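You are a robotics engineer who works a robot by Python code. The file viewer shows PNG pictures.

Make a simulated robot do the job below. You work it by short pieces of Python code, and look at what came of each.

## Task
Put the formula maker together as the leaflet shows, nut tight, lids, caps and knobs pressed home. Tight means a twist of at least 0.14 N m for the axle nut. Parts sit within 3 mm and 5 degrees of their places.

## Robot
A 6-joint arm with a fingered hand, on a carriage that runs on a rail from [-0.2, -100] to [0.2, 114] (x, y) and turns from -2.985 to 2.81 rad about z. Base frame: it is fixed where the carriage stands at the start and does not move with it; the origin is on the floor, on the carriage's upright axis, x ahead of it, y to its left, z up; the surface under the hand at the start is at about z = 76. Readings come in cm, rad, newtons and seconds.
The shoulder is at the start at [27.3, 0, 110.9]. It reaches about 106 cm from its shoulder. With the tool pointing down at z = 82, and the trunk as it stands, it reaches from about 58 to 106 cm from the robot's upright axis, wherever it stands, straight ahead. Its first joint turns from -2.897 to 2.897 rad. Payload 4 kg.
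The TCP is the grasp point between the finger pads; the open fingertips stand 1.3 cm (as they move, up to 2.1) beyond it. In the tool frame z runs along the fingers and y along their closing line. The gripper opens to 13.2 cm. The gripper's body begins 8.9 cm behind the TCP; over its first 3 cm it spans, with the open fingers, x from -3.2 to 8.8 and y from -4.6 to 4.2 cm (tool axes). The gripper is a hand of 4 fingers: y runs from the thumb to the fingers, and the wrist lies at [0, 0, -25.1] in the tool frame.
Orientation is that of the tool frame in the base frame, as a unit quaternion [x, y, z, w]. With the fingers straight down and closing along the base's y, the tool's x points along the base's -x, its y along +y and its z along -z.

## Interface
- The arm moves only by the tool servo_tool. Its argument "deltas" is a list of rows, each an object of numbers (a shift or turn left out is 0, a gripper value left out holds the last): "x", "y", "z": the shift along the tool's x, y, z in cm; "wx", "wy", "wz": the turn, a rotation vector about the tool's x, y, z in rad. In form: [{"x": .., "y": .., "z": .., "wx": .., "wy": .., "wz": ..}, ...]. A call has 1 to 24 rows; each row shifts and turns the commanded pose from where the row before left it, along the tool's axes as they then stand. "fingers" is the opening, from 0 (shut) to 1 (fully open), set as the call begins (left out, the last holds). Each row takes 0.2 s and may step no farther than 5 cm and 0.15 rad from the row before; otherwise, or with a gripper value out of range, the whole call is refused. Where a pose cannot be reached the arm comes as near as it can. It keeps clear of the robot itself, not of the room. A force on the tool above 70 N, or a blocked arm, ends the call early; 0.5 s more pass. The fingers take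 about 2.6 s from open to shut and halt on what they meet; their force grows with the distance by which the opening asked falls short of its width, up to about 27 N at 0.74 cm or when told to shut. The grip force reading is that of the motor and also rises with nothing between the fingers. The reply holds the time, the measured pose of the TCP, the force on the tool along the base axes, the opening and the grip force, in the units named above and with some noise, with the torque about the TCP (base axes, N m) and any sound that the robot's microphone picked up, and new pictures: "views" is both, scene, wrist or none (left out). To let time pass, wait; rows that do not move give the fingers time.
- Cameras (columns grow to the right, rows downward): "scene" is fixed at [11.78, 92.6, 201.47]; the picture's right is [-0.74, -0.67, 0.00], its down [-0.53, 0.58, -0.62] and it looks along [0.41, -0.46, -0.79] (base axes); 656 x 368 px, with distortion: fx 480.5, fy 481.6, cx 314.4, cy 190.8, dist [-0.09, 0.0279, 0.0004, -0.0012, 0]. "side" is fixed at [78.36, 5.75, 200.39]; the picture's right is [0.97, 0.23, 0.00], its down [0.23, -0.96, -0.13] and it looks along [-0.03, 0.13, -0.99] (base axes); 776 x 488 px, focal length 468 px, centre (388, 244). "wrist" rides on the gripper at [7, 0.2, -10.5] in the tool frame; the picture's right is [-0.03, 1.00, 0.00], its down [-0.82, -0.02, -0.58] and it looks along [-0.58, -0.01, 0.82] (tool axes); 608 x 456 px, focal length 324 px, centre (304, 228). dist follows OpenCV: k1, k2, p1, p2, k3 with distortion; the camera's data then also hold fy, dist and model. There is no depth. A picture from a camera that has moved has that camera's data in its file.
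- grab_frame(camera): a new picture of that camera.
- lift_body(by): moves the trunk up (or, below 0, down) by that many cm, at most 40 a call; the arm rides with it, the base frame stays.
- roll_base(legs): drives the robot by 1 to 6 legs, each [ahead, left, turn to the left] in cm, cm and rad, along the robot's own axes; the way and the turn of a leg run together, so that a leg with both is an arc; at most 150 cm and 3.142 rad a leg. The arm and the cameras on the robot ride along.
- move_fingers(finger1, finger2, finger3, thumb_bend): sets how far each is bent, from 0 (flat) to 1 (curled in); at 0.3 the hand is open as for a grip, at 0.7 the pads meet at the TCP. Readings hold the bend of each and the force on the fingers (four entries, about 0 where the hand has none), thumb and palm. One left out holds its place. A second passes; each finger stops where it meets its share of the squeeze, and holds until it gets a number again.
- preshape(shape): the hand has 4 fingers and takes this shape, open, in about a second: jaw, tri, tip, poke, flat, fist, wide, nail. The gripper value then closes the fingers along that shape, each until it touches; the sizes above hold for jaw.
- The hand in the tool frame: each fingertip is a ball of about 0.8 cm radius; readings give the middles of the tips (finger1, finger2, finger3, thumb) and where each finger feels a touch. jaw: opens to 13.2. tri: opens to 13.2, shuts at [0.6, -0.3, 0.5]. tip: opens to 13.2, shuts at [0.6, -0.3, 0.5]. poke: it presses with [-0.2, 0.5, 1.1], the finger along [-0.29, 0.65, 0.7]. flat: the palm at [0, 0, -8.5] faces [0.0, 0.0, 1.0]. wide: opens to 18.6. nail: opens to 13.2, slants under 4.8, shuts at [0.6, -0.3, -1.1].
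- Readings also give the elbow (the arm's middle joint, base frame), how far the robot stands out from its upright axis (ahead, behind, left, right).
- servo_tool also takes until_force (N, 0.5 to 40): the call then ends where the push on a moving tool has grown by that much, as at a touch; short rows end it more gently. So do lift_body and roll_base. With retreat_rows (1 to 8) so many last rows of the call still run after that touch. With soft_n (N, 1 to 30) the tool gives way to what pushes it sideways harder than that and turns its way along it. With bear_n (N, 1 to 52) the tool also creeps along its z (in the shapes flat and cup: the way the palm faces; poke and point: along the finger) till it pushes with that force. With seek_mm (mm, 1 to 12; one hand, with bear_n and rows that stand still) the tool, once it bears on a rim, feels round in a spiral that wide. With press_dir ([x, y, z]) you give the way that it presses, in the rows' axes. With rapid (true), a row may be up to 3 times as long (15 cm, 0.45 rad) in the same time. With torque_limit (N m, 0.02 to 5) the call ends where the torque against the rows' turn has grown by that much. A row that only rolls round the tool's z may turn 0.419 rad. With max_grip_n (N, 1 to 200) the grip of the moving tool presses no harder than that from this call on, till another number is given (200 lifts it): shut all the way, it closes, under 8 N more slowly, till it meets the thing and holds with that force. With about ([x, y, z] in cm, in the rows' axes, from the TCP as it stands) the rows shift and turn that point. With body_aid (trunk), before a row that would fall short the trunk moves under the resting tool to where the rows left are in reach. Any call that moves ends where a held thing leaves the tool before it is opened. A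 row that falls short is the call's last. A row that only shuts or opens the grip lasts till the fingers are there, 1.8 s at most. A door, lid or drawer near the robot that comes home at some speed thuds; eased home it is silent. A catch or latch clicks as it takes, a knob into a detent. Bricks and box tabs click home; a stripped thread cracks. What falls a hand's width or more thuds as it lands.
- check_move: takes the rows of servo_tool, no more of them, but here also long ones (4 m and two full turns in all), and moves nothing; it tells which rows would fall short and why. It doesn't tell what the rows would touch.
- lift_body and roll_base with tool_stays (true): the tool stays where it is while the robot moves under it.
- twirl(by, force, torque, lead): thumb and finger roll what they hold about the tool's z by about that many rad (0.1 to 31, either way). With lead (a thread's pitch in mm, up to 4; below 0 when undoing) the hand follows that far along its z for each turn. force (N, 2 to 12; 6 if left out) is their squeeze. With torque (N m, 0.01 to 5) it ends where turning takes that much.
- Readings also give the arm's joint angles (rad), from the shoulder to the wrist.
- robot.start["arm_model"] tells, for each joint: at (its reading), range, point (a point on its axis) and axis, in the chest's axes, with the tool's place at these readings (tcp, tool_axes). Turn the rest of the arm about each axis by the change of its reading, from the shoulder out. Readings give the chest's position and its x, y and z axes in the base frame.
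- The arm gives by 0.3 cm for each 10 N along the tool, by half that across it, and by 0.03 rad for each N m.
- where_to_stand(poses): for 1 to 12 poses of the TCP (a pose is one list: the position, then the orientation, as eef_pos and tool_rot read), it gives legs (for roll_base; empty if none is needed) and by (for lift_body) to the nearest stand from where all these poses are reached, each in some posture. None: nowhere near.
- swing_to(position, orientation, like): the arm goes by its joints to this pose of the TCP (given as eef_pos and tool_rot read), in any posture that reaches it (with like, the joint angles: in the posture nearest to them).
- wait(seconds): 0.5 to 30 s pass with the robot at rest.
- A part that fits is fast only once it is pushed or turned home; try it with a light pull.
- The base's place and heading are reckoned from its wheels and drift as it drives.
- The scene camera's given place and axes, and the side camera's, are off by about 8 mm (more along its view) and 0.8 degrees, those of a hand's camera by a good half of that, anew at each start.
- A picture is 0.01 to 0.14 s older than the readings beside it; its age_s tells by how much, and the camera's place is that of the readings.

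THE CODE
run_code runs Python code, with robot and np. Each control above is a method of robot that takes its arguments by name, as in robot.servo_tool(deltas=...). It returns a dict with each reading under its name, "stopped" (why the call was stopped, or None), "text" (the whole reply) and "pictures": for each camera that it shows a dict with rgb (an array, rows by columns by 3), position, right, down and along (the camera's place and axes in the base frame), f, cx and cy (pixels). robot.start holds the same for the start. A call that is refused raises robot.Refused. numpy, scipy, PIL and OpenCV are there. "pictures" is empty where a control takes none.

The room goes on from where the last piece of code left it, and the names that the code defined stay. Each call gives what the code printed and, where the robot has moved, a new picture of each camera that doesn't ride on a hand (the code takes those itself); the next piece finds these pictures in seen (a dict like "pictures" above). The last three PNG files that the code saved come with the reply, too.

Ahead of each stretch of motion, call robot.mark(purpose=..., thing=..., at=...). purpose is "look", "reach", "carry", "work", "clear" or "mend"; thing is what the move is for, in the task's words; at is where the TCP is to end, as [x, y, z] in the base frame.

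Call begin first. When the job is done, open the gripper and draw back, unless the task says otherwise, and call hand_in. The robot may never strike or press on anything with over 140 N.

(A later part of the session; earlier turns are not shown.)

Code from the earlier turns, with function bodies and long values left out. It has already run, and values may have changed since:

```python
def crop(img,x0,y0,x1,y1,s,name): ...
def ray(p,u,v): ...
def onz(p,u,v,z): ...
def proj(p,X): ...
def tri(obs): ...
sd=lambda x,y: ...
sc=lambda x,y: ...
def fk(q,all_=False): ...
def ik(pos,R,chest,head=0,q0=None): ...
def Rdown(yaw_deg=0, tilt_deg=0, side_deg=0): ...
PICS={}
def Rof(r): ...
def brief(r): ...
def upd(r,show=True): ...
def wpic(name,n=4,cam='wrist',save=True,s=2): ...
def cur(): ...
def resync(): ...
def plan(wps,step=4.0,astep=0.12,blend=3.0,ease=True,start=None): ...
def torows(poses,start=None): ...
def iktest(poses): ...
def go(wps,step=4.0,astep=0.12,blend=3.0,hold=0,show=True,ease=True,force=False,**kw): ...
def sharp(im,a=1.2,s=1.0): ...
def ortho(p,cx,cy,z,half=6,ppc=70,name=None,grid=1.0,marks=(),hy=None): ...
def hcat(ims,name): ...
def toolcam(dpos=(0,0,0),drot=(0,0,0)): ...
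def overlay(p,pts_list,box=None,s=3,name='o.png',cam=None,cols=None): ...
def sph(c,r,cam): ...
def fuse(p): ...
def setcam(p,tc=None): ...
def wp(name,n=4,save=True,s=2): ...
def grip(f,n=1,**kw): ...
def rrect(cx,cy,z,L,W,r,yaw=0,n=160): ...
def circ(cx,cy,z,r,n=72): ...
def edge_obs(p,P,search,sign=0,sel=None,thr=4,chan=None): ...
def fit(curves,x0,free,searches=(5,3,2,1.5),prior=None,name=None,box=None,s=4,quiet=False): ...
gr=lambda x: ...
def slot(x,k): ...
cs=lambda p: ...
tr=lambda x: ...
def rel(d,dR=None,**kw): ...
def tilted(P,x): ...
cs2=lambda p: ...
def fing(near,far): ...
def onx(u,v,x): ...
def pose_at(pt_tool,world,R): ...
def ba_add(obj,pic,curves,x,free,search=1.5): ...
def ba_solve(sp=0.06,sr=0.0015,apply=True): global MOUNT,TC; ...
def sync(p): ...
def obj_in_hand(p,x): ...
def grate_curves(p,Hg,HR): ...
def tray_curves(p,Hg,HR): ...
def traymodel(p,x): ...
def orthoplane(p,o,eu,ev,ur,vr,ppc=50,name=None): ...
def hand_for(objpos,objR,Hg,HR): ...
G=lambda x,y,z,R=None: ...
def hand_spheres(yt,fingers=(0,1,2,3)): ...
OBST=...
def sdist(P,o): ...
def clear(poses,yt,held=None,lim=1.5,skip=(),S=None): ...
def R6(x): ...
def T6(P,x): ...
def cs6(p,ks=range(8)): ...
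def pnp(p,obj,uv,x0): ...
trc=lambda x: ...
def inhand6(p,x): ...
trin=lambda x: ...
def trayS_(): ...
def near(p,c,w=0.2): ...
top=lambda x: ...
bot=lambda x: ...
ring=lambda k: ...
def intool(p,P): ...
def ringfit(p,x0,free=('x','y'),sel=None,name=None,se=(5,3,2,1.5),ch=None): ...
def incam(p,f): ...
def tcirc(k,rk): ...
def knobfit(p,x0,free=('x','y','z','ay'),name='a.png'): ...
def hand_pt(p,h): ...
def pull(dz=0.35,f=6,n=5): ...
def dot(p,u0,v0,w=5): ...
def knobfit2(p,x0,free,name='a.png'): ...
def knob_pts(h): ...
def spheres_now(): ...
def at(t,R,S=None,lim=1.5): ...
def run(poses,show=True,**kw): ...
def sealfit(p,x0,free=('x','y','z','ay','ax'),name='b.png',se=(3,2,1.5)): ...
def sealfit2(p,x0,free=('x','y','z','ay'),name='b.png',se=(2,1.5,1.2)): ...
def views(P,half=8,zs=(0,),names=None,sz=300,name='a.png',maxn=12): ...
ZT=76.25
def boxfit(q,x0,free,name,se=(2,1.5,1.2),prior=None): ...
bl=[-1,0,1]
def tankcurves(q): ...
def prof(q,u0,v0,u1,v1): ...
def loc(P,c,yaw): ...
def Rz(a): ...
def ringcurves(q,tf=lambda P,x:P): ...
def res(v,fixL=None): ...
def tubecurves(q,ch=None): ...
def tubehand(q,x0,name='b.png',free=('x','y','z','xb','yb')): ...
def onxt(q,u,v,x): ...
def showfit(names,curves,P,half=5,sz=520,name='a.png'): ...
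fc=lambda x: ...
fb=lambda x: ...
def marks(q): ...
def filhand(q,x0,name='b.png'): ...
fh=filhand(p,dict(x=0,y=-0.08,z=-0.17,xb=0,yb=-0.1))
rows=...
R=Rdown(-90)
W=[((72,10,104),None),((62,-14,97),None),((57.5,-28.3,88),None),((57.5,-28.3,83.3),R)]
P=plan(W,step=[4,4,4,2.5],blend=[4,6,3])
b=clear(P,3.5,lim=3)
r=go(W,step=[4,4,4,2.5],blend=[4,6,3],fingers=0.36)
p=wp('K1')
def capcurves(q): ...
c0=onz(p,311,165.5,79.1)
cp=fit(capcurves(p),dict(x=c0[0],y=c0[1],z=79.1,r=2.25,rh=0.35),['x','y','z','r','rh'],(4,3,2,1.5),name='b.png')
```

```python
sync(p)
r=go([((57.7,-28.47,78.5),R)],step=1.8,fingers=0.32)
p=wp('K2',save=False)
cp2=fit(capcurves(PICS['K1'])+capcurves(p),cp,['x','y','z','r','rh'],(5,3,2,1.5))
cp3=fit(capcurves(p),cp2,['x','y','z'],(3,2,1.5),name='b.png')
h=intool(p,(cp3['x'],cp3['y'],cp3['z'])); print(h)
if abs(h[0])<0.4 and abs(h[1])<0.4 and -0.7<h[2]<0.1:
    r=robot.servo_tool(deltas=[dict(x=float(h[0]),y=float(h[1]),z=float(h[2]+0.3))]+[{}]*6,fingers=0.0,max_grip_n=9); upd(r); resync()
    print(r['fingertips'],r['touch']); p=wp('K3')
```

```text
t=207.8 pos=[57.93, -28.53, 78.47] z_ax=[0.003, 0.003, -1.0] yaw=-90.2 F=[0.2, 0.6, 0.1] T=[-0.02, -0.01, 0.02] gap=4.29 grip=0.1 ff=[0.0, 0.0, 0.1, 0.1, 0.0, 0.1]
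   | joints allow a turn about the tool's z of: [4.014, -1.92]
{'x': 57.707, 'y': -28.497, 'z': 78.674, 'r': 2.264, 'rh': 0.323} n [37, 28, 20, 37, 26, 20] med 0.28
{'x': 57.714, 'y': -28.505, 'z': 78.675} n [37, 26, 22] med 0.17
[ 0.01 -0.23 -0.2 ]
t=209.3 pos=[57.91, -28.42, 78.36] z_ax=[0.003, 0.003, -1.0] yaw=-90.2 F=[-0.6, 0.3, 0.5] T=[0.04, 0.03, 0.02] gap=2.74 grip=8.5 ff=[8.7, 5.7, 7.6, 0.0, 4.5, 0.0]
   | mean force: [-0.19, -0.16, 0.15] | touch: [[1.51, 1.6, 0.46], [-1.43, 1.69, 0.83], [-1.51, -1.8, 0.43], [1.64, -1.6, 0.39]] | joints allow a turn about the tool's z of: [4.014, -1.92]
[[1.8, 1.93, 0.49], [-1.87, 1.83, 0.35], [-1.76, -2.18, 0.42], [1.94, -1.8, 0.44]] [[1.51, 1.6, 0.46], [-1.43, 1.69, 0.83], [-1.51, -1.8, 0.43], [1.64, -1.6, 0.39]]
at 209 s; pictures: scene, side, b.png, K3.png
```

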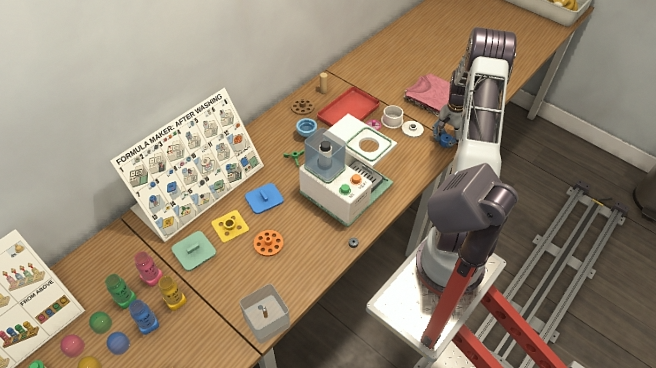

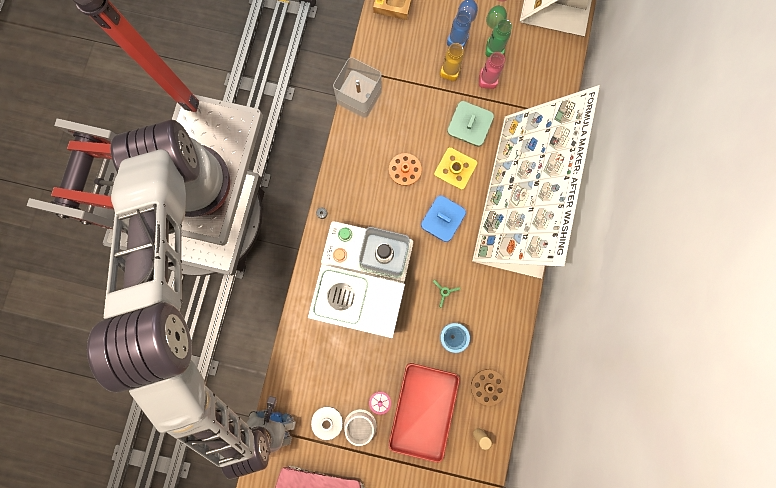

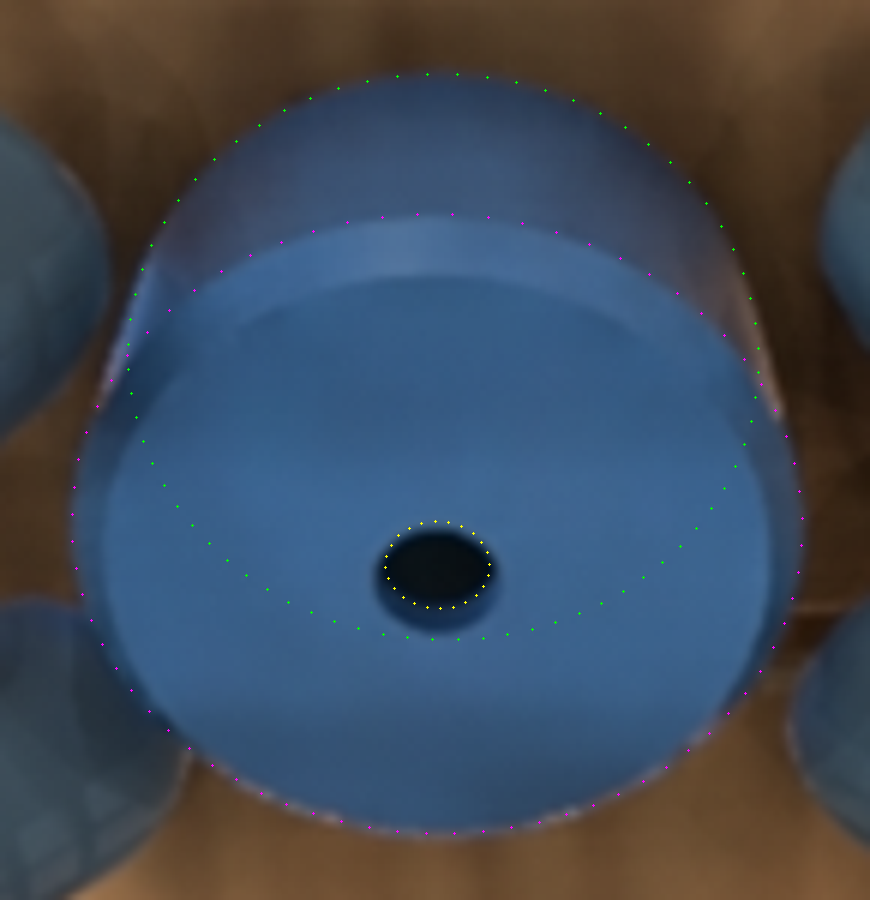

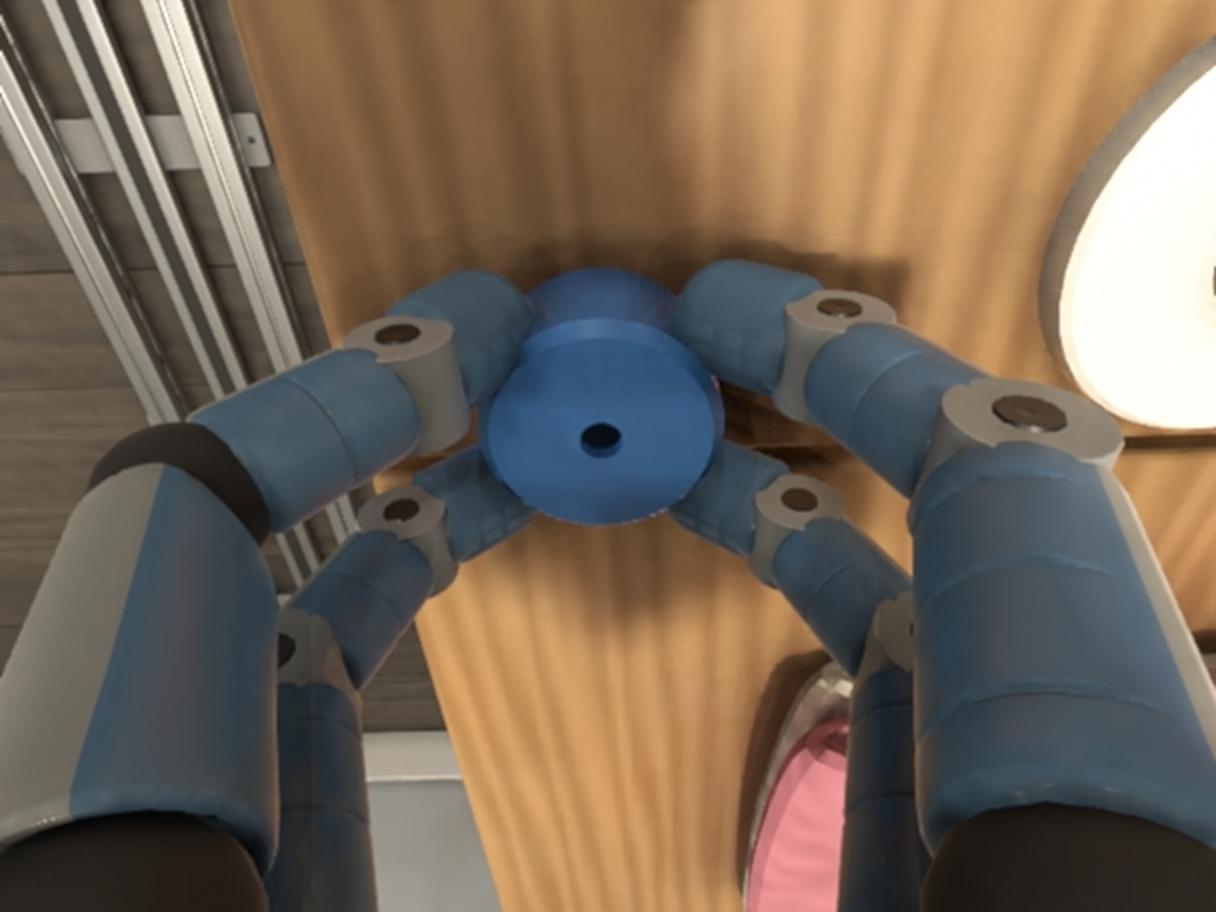

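```python
OBST.pop('bluecap',None)
sync(p); t0,R0=cur()
held=np.array([[2.0*np.cos(a),2.0*np.sin(a),1.9,0.3] for a in np.arange(8)*np.pi/4])
W=[(t0+[0,0.3,6],None),((62,-13,98),None),((72,8,105.5),None),((75.3,18.0,105.2),R),((75.3,18.0,103.4),R)]
kw=dict(step=[3,4,4,3.5,1.8],blend=[3,6,4,1.2])
P=plan(W,**kw); b=clear(P,2.0,held=held,lim=3); print(iktest(P)[0])
assert all(v[0]>1.0 for k,v in b.items() if k!='table')
robot.mark(purpose='carry',thing='blue filter cap',at=[75.3,18.0,99.3])
r=go(W,**kw)
print(r['fingertips'],r['touch'])
p=wp('K4')
```

```text
clearance 19 rows {'table': (0.58, 0, [-1.4, -1.4, 1.9]), 'tank': (1.1, 18, [2.0, 0.0, 1.9])}
1.7015550089652383e-10
t=213.5 pos=[74.86, 18.14, 103.1] z_ax=[-0.001, -0.004, -1.0] yaw=-89.7 F=[-0.7, 0.3, 0.3] T=[-0.05, 0.0, -0.02] gap=2.74 grip=8.8 ff=[9.3, 6.0, 8.2, 0.1, 4.5, 0.1]
   | touch: [[1.52, 1.63, 0.48], [-1.55, 1.67, 0.77], [-1.49, -1.82, 0.38], [1.63, -1.6, 0.35]] | joints allow a turn about the tool's z of: [3.142, -2.793]
[[1.8, 1.93, 0.49], [-1.87, 1.83, 0.35], [-1.76, -2.18, 0.42], [1.94, -1.8, 0.44]] [[1.52, 1.63, 0.48], [-1.55, 1.67, 0.77], [-1.49, -1.82, 0.38], [1.63, -1.6, 0.35]]
at 214 s; pictures: scene, side, K4.png
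```

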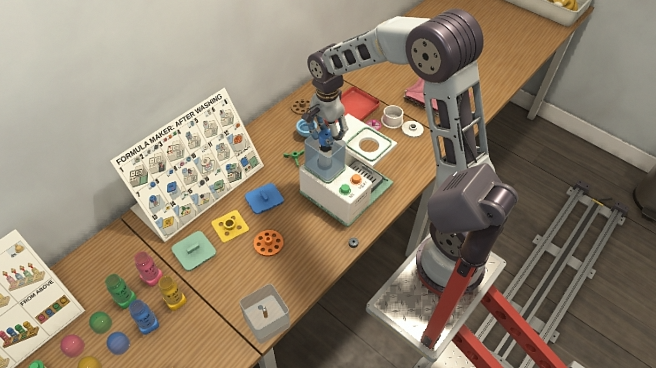

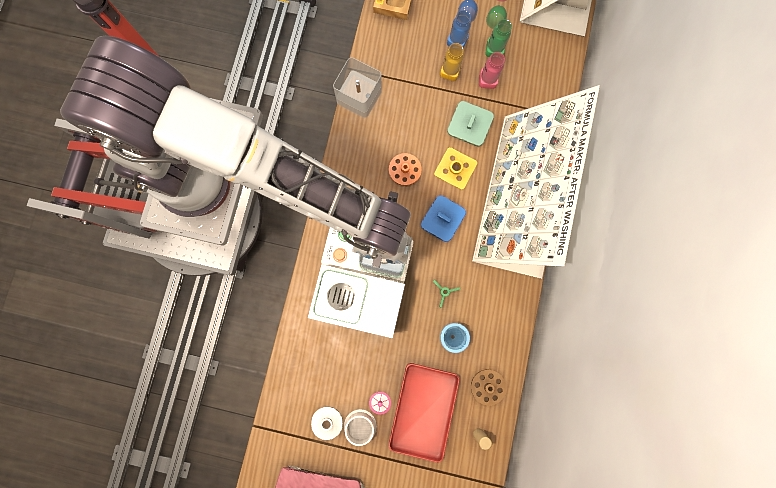

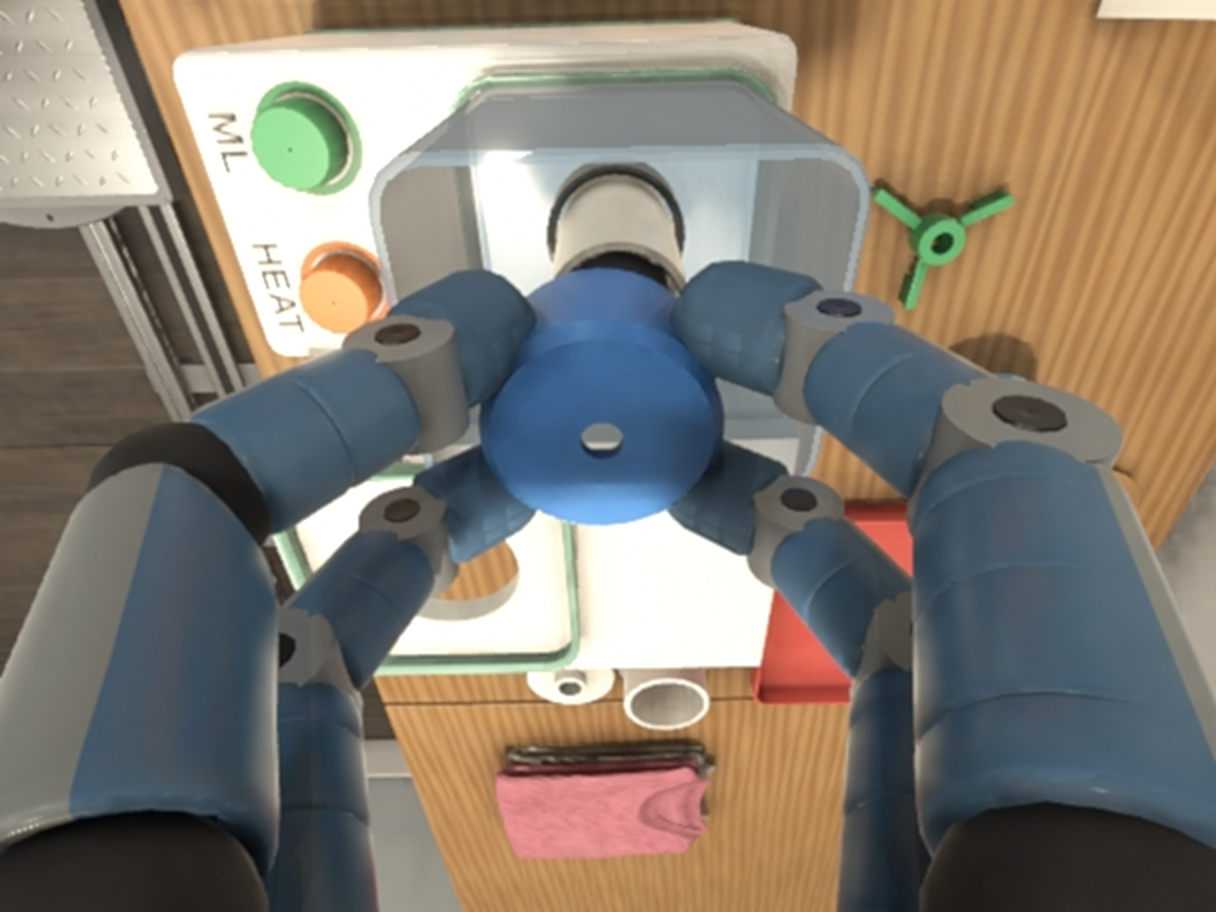

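```python
def caphand(q,x0,name=None):
    return fit([dict(p=q,f=incam(q,lambda x:circ(x['x'],x['y'],x['z']+0.2,2.26)),sign=0,sel=lambda P,x:near(q,-1,0.75)(P,x),thr=3),
                dict(p=q,f=incam(q,lambda x:circ(x['x'],x['y'],x['z'],2.05)),sign=0,sel=near(q,1,0.3),thr=1),
                dict(p=q,f=incam(q,lambda x:circ(x['x'],x['y'],x['z']+2.55,2.26)),sign=0,sel=near(q,1,0.75),thr=3)],x0,['x','y','z'],(3,2,1.5),name=name)
ch_=caphand(p,dict(x=0,y=-0.05,z=-0.45),name='b.png')
print(hand_pt(p,(ch_['x'],ch_['y'],2.1)))
F6=PICS['F6']
for q in (F6,p):
    tt=fit([dict(p=q,f=lambda x:circ(x['x'],x['y'],97.5,1.62),sign=1,sel=near(q,1,0.6),thr=5)],dict(x=75.28,y=18.0),['x','y'],(3,2,1.5))
overlay(p,[circ(75.3,18.0,97.5,1.62),circ(75.3,18,97.5,1.93),circ(75.25,18,91.7,2.32)],(260,70,350,160),11,'a.png')
```

```text
{'x': -0.097, 'y': 0.002, 'z': -0.374} n [16, 30, 2] med 0.31
[ 74.87  18.01 101.08]
{'x': 75.221, 'y': 17.924} n [21] med 0.18
{'x': 75.241, 'y': 17.937} n [20] med 0.08
at 214 s; pictures: b.png, a.png
```

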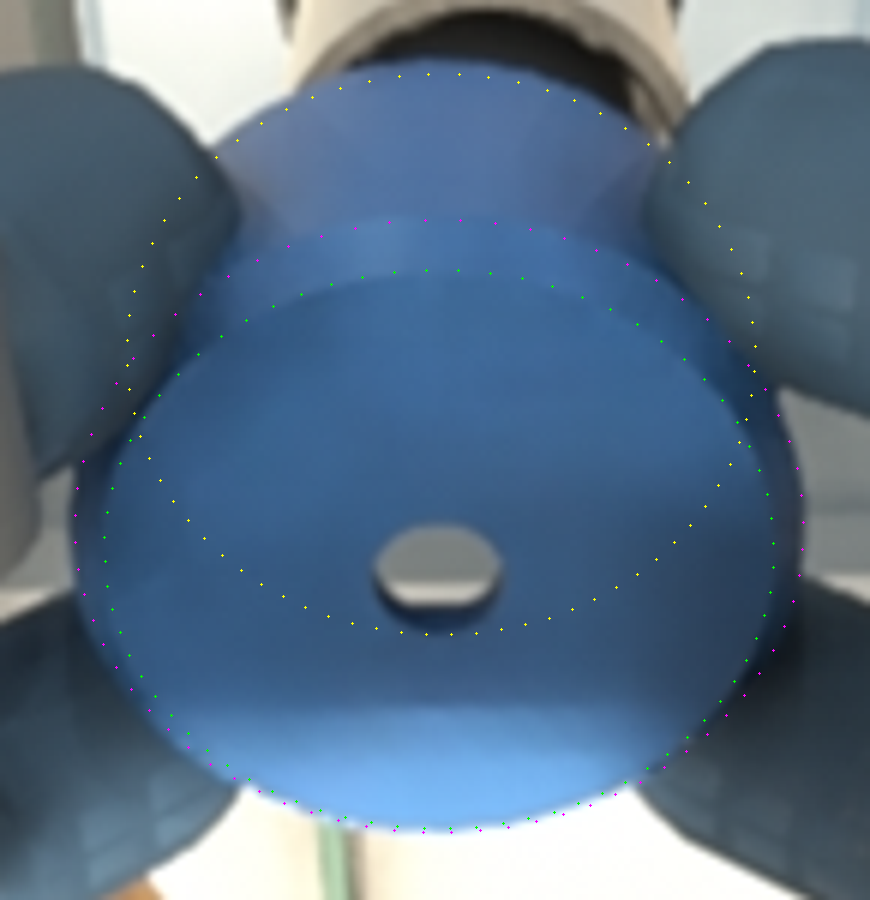

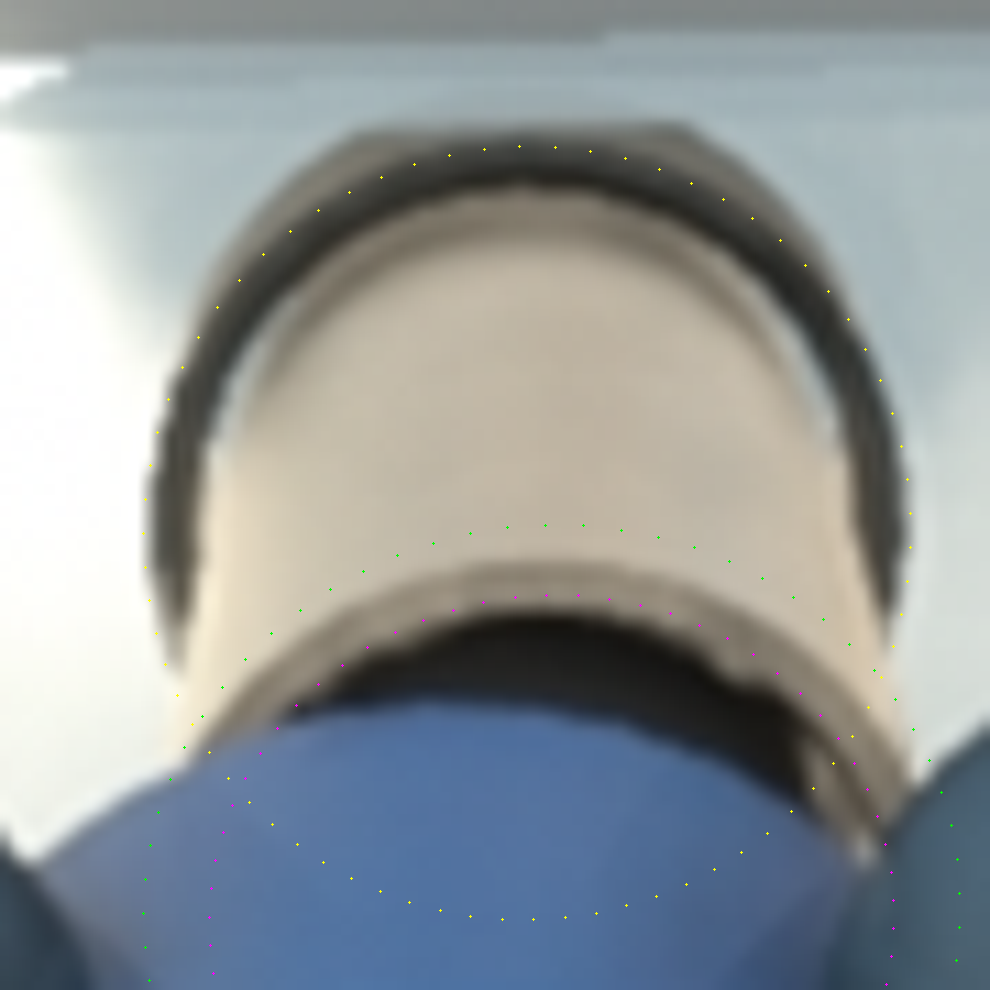

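```python
K4=p
r=robot.servo_tool(deltas=[dict(x=-0.1,y=0.33,z=0.7),dict(x=-0.02,y=0.05,z=1.2),dict(z=0.9)]); upd(r); resync()
p=wp('K5',save=False)
def ringpos(q):
    x=fit([dict(p=q,f=lambda x:circ(x['x'],x['y'],91.45,2.0),sign=-1,sel=near(q,1,0.3),thr=2)],dict(x=75.25,y=18.0),['x','y'],(3,2,1.5),quiet=True); return np.round([x['x'],x['y']],2)
def tankpos(q):
    b=fit([dict(p=q,f=lambda x:rrect(x['x'],x['y'],x['z'],10.03,8.58,1.3,x['yaw']),sign=-1,chan=bl,thr=3,sel=near(q,1,0.3))],dict(x=75.25,y=18.0,z=100.1,yaw=0),['x','y'],(4,3,2,1.5),quiet=True); return np.round([b['x'],b['y']],2)
print(ringpos(K4),ringpos(p),tankpos(K4),tankpos(p))
print(hand_pt(p,(-0.05,0,2.1)))
overlay(p,[circ(75.25,17.92,97.5,1.9),circ(75.25,17.92,95.5,1.9),circ(75.22,18,91.7,2.32)],(230,70,380,200),7,'a.png')
```

```text
t=214.6 pos=[75.39, 17.95, 100.54] z_ax=[0.001, -0.004, -1.0] yaw=-89.7 F=[0.5, 0.3, -0.3] T=[0.0, 0.01, -0.01] gap=2.73 grip=9.1 ff=[9.3, 6.4, 9.0, 0.0, 5.9, 0.0]
   | touch: [[1.46, 1.56, 0.52], [-1.57, 1.76, 0.76], [-1.48, -1.77, 0.35], [1.57, -1.6, 0.42]] | joints allow a turn about the tool's z of: [3.142, -2.793]
[75.25 18.04] [75.26 18.05] [75.27 18.07] [75.3  18.08]
[75.4  17.87 98.39]
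at 215 s; pictures: scene, side, a.png
```

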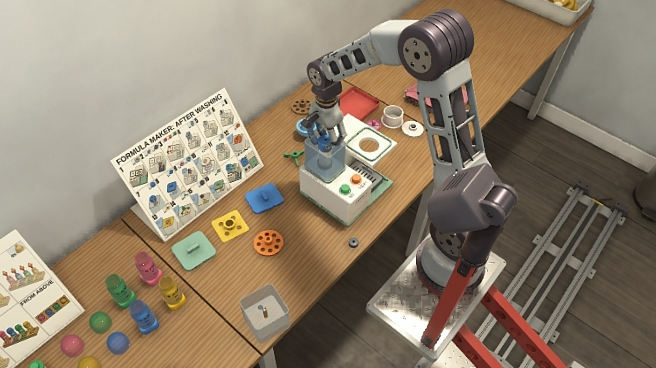

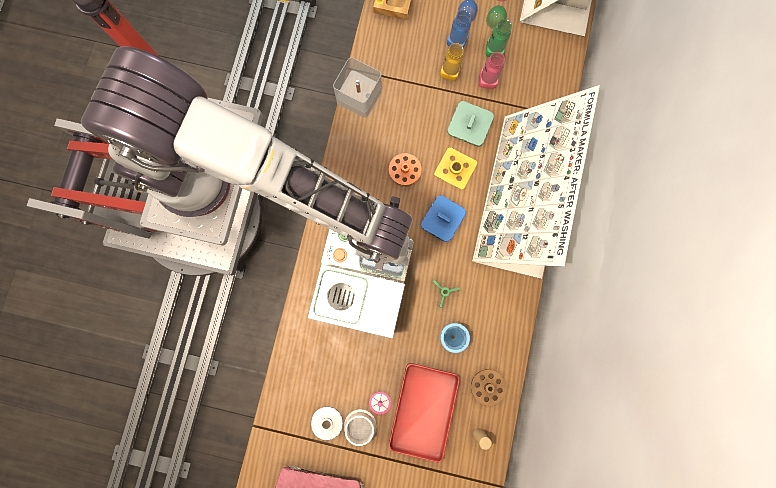

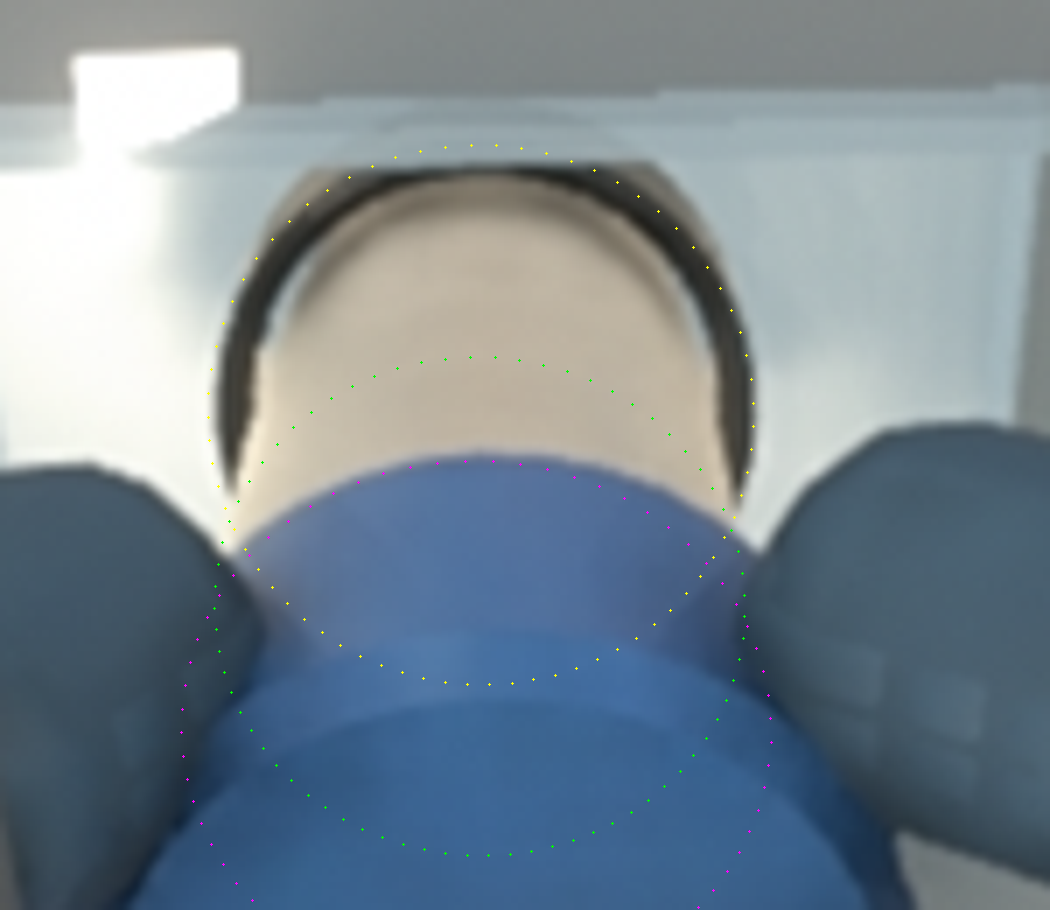

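```python
robot.mark(purpose='work',thing='blue filter cap',at=[75.27,18.0,99.1])
r=robot.servo_tool(deltas=[dict(x=0.06,y=-0.13,z=0.2),dict(z=0.3)]+[dict(z=0.15)]*13,until_force=8); upd(r); resync()
print(r['text'][-400:])
p=wp('K6',save=False)
ch2=caphand(p,ch_,name='b.png')
print(hand_pt(p,(ch2['x'],ch2['y'],ch2['z'])))
crop(p['rgb'],150,60,460,300,4,'a.png')
```

```text
t=217.0 pos=[75.32, 18.12, 99.32] z_ax=[0.003, -0.003, -1.0] yaw=-89.5 F=[-0.1, 1.2, 2.2] T=[-0.03, -0.02, 0.02] gap=2.7 grip=8.9 ff=[10.2, 6.7, 9.6, 0.1, 6.4, 0.1] STOP:stopped in row 9: the force on the tool changed by as much as was asked; the commanded pose now lies on the row's line, as far along as the tool got
   | touch: [[1.47, 1.68, 0.5], [-1.52, 1.72, 0.9], [-1.48, -1.69, 0.41], [1.56, -1.61, 0.36]] | joints allow a turn about the tool's z of: [3.142, -2.793] | stopped in row 9: the force on the tool changed by as much as was asked; the commanded pose now lies on the row's line, as far along as the tool got
 [3.142, -2.793]
trunk travel left (down, up): [-42.5, 20.3]
robot x, y, heading: [0.13, 24.42, -0.008]
stands out: [81.3, 30.0, 112.4, 147.6]
chest position: [27.2, 24.49, 111.02]
chest axes: [[1.0, 0.0, 0.0001], [0.0, 1.0, 0.0], [-0.0001, 0.0, 1.0]]
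stopped in row 9: the force on the tool changed by as much as was asked; the commanded pose now lies on the row's line, as far along as the tool got
{'x': -0.11, 'y': 0.03, 'z': -0.39} n [16, 29, 6] med 0.38
[75.31 17.91 99.79]
at 217 s; pictures: scene, side, b.png, a.png
```

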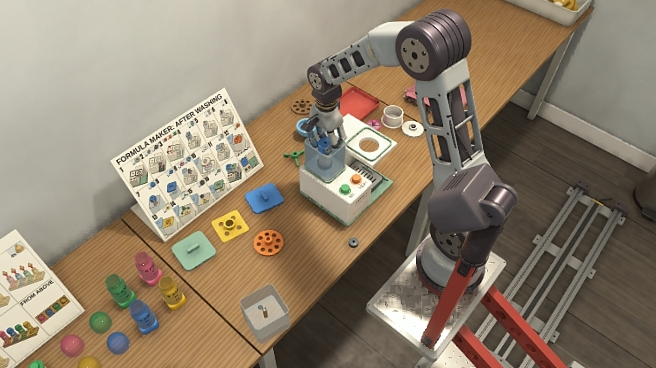

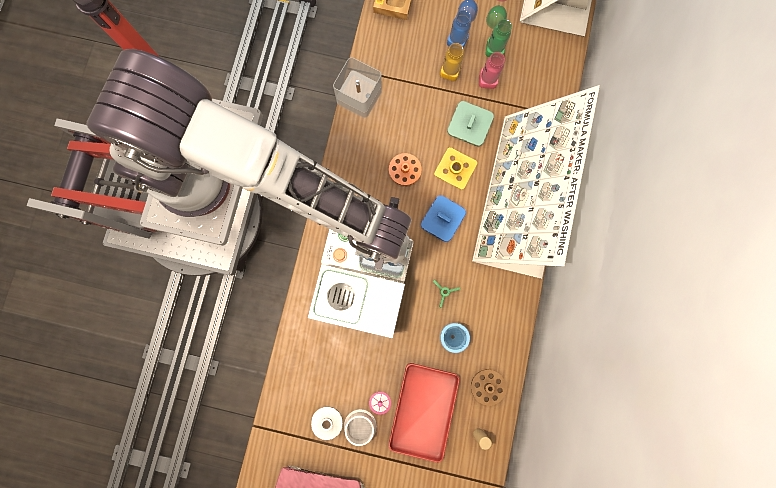

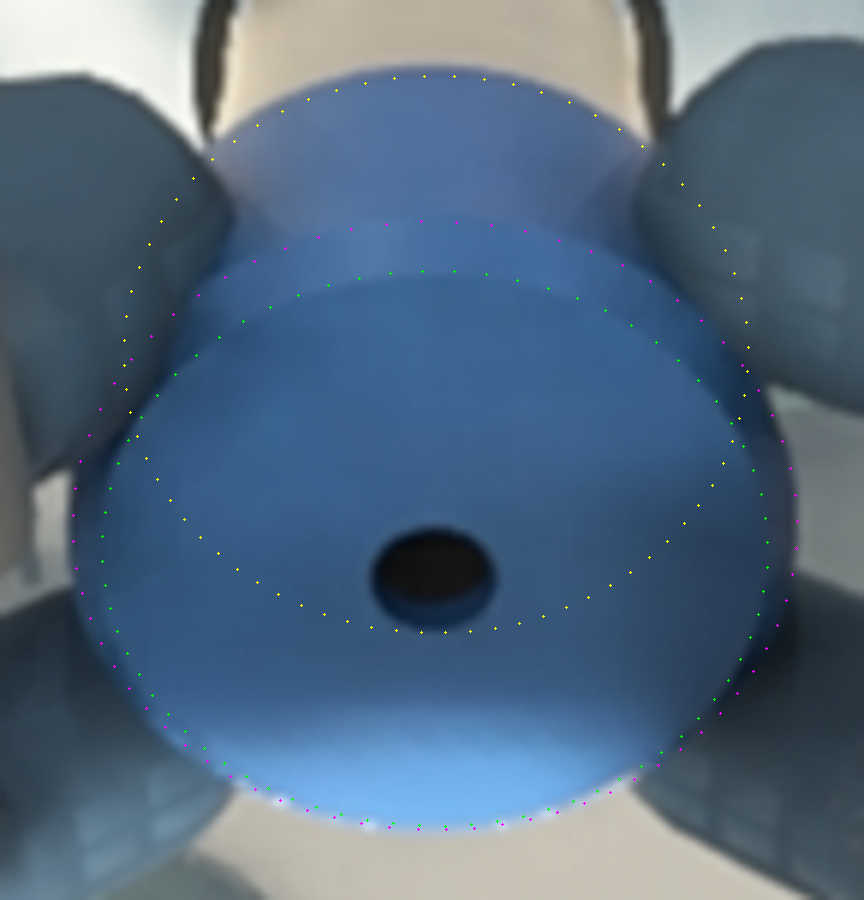

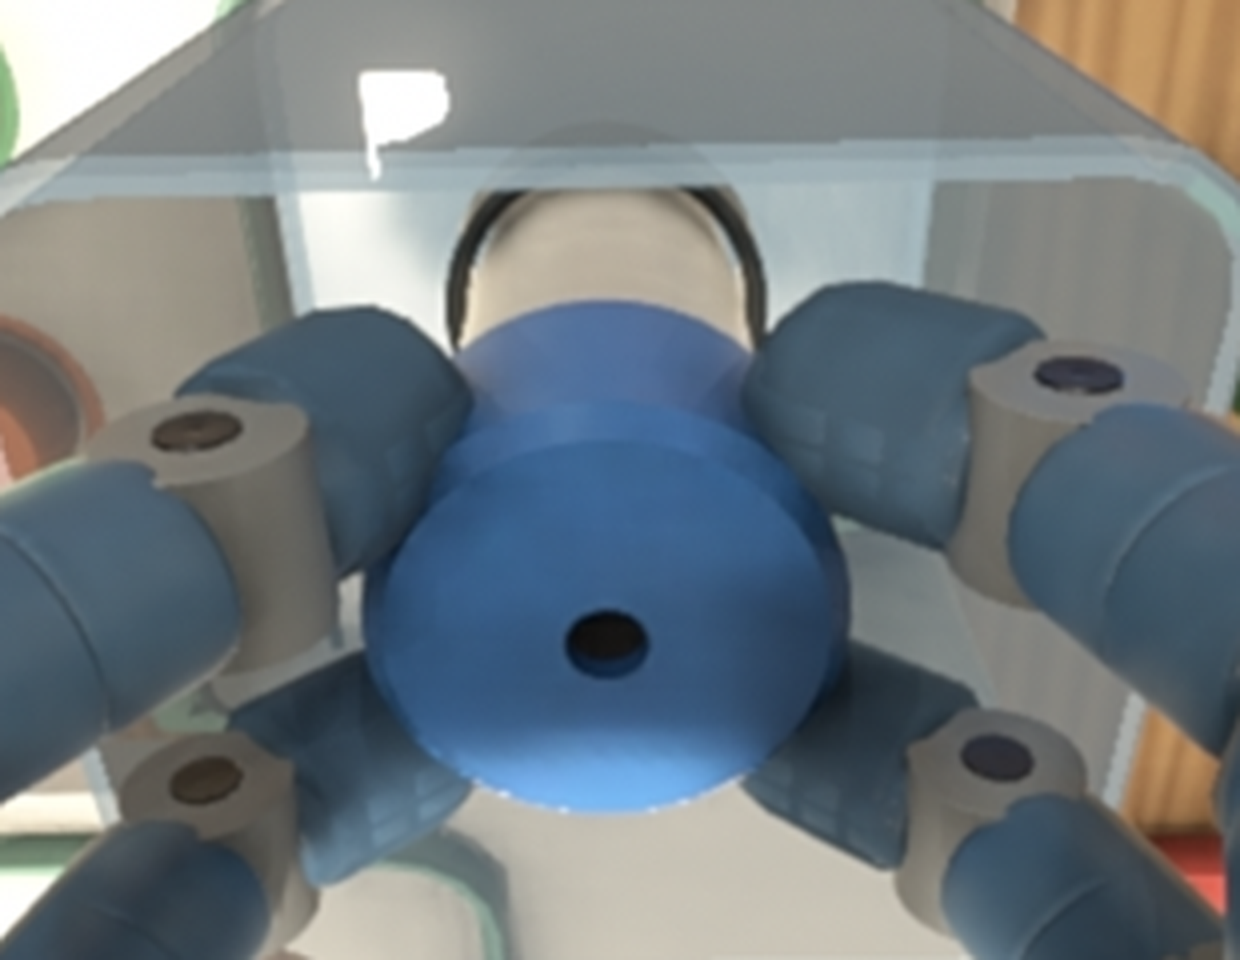

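```python
r=robot.servo_tool(deltas=[dict(z=0.1)]*10,until_force=14); upd(r); resync()
print([k for k in r.keys()])
p=wp('K7',save=False)
ch2=caphand(p,ch_,name=None)
print(hand_pt(p,(ch2['x'],ch2['y'],ch2['z'])),ringpos(p),tankpos(p))
crop(p['rgb'],150,60,460,300,4,'a.png')
```

```text
t=219.5 pos=[75.33, 18.08, 99.27] z_ax=[0.007, -0.004, -1.0] yaw=-89.5 F=[-0.5, 1.0, 4.0] T=[0.01, -0.01, -0.03] gap=2.79 grip=8.8 ff=[11.1, 6.6, 10.4, 0.0, 6.8, 0.0] STOP:stopped in row 10: the force on the tool changed by as much as was asked; the commanded pose now lies on the row's line, as far along as the tool got
   | touch: [[1.47, 1.63, 0.35], [-1.35, 1.7, 0.93], [-1.52, -1.76, 0.3], [1.63, -1.56, 0.39]] | joints allow a turn about the tool's z of: [3.142, -2.793] | heard: snap | stopped in row 10: the force on the tool changed by as much as was asked; the commanded pose now lies on the row's line, as far along as the tool got
['stopped', 'text', 'clock', 'eef_pos', 'tool_rot', 'contact_force', 'ft_torque', 'finger_gap', 'grip_force', 'shape', 'bend', 'finger forces', 'fingertips', 'touch', 'joint angles', 'elbow', "joints allow a turn about the tool's z of", 'trunk travel left (down, up)', 'robot x, y, heading', 'stands out', 'chest position', 'chest axes', 'heard', 'stopped in row 10', 'pictures']
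{'x': -0.096, 'y': 0.003, 'z': -0.457} n [16, 29, 9] med 0.4
[75.3  17.94 99.7 ] [75.21 18.06] [75.25 18.09]
at 220 s; pictures: scene, side, a.png
```

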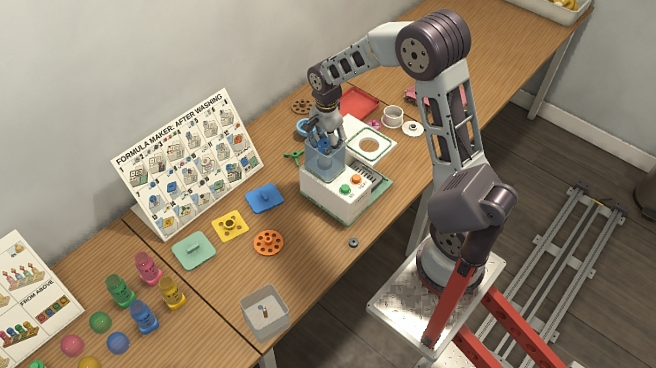

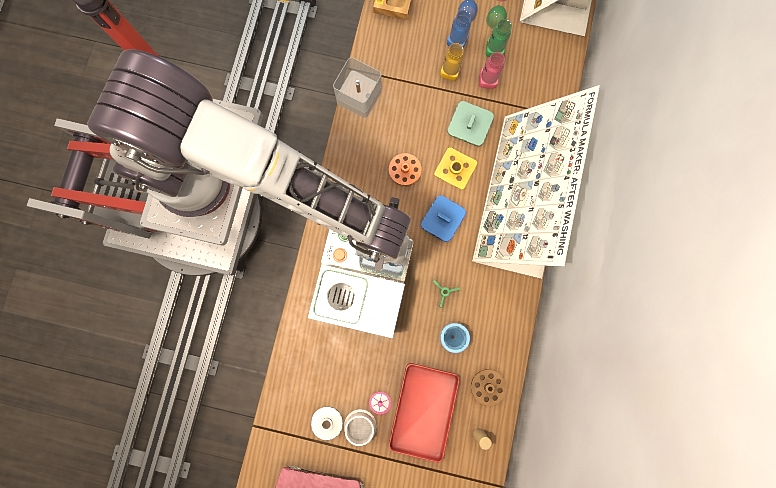

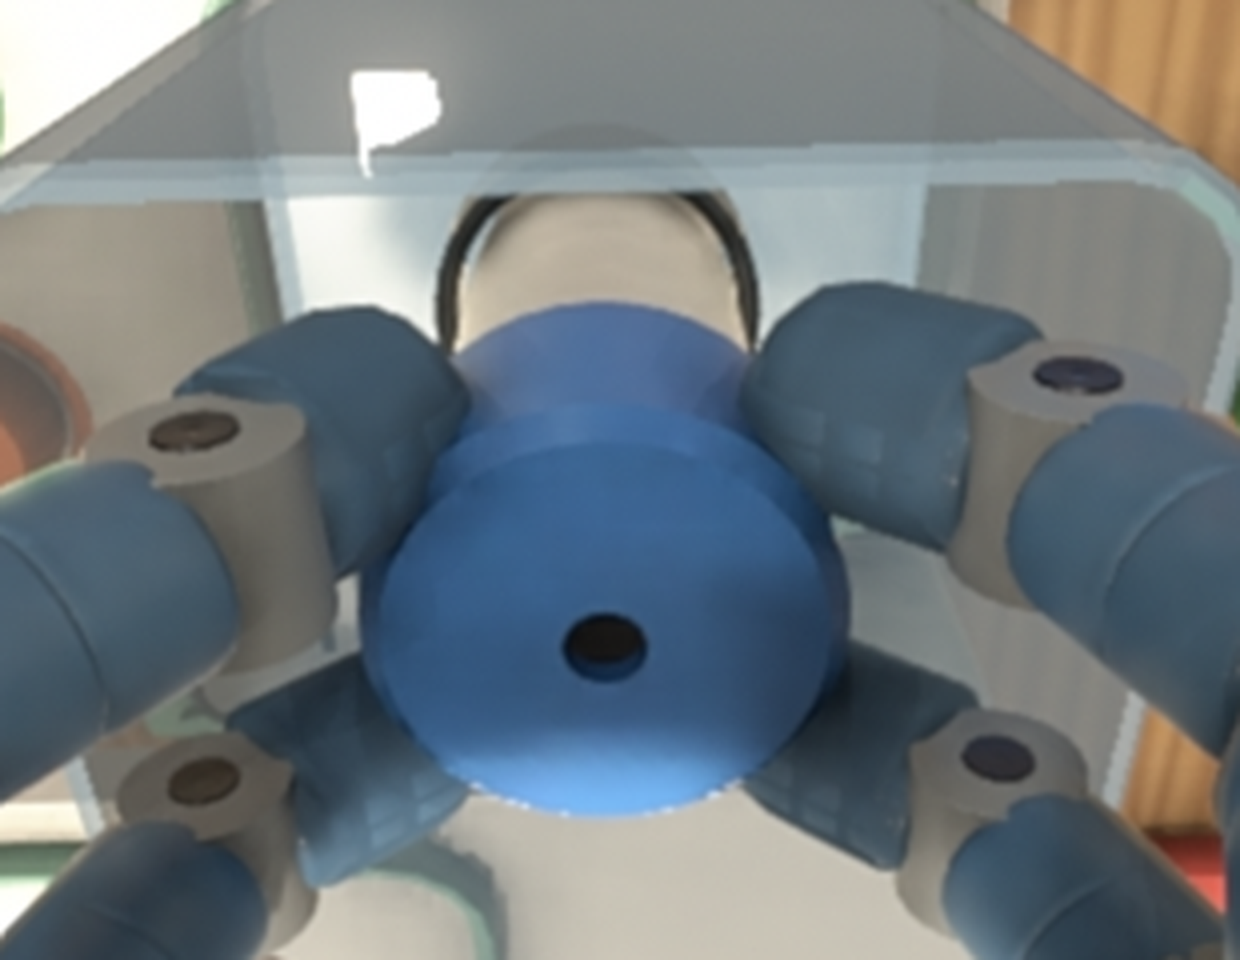

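```python
robot.mark(purpose='clear',thing='blue filter cap',at=[75.3,18.0,103])
r=robot.servo_tool(deltas=[dict(z=-0.1),dict(z=-0.1),dict(z=-0.2),dict(z=-0.8),dict(z=-1.5),dict(z=-1.2)],fingers=0.27); upd(r); resync()
p=wp('K8',save=False)
def capworld(q,x0,name=None):
    return fit([dict(p=q,f=lambda x:circ(x['x'],x['y'],x['z']-0.2,2.26),chan=bl,sign=-1,sel=near(q,-1,0.1),thr=3),
                dict(p=q,f=lambda x:circ(x['x'],x['y'],x['z'],2.05),sign=0,sel=near(q,1,0.3),thr=1),
                dict(p=q,f=lambda x:circ(x['x'],x['y'],x['z']-2.55,2.26),chan=bl,sign=-1,sel=near(q,1,0.6),thr=3)],x0,['x','y','z'],(3,2,1.5),name=name)
cw=capworld(p,dict(x=75.28,y=17.95,z=99.7)); print(ringpos(p),tankpos(p))
overlay(p,[rrect(75.25,18.03,100.1,10.03,8.58,1.3)],(120,20,490,300),3.5,'a.png')
T1=PICS['T1']
ortho(PICS['s5'],88.1,32.8,ZT+0.9,half=7,ppc=55,name='b.png')
```

```text
t=222.0 pos=[75.31, 17.98, 103.09] z_ax=[-0.004, -0.004, -1.0] yaw=-89.5 F=[0.3, 0.1, 0.6] T=[0.02, 0.02, -0.04] gap=3.49 grip=0.1 ff=[0.0, 0.0, 0.1, 0.0, 0.0, 0.1]
   | joints allow a turn about the tool's z of: [3.142, -2.793]
{'x': 75.227, 'y': 17.936, 'z': 99.755} n [34, 29, 22] med 0.26
[75.27 17.94] [75.31 17.96]
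at 222 s; pictures: scene, side, a.png, b.png
```

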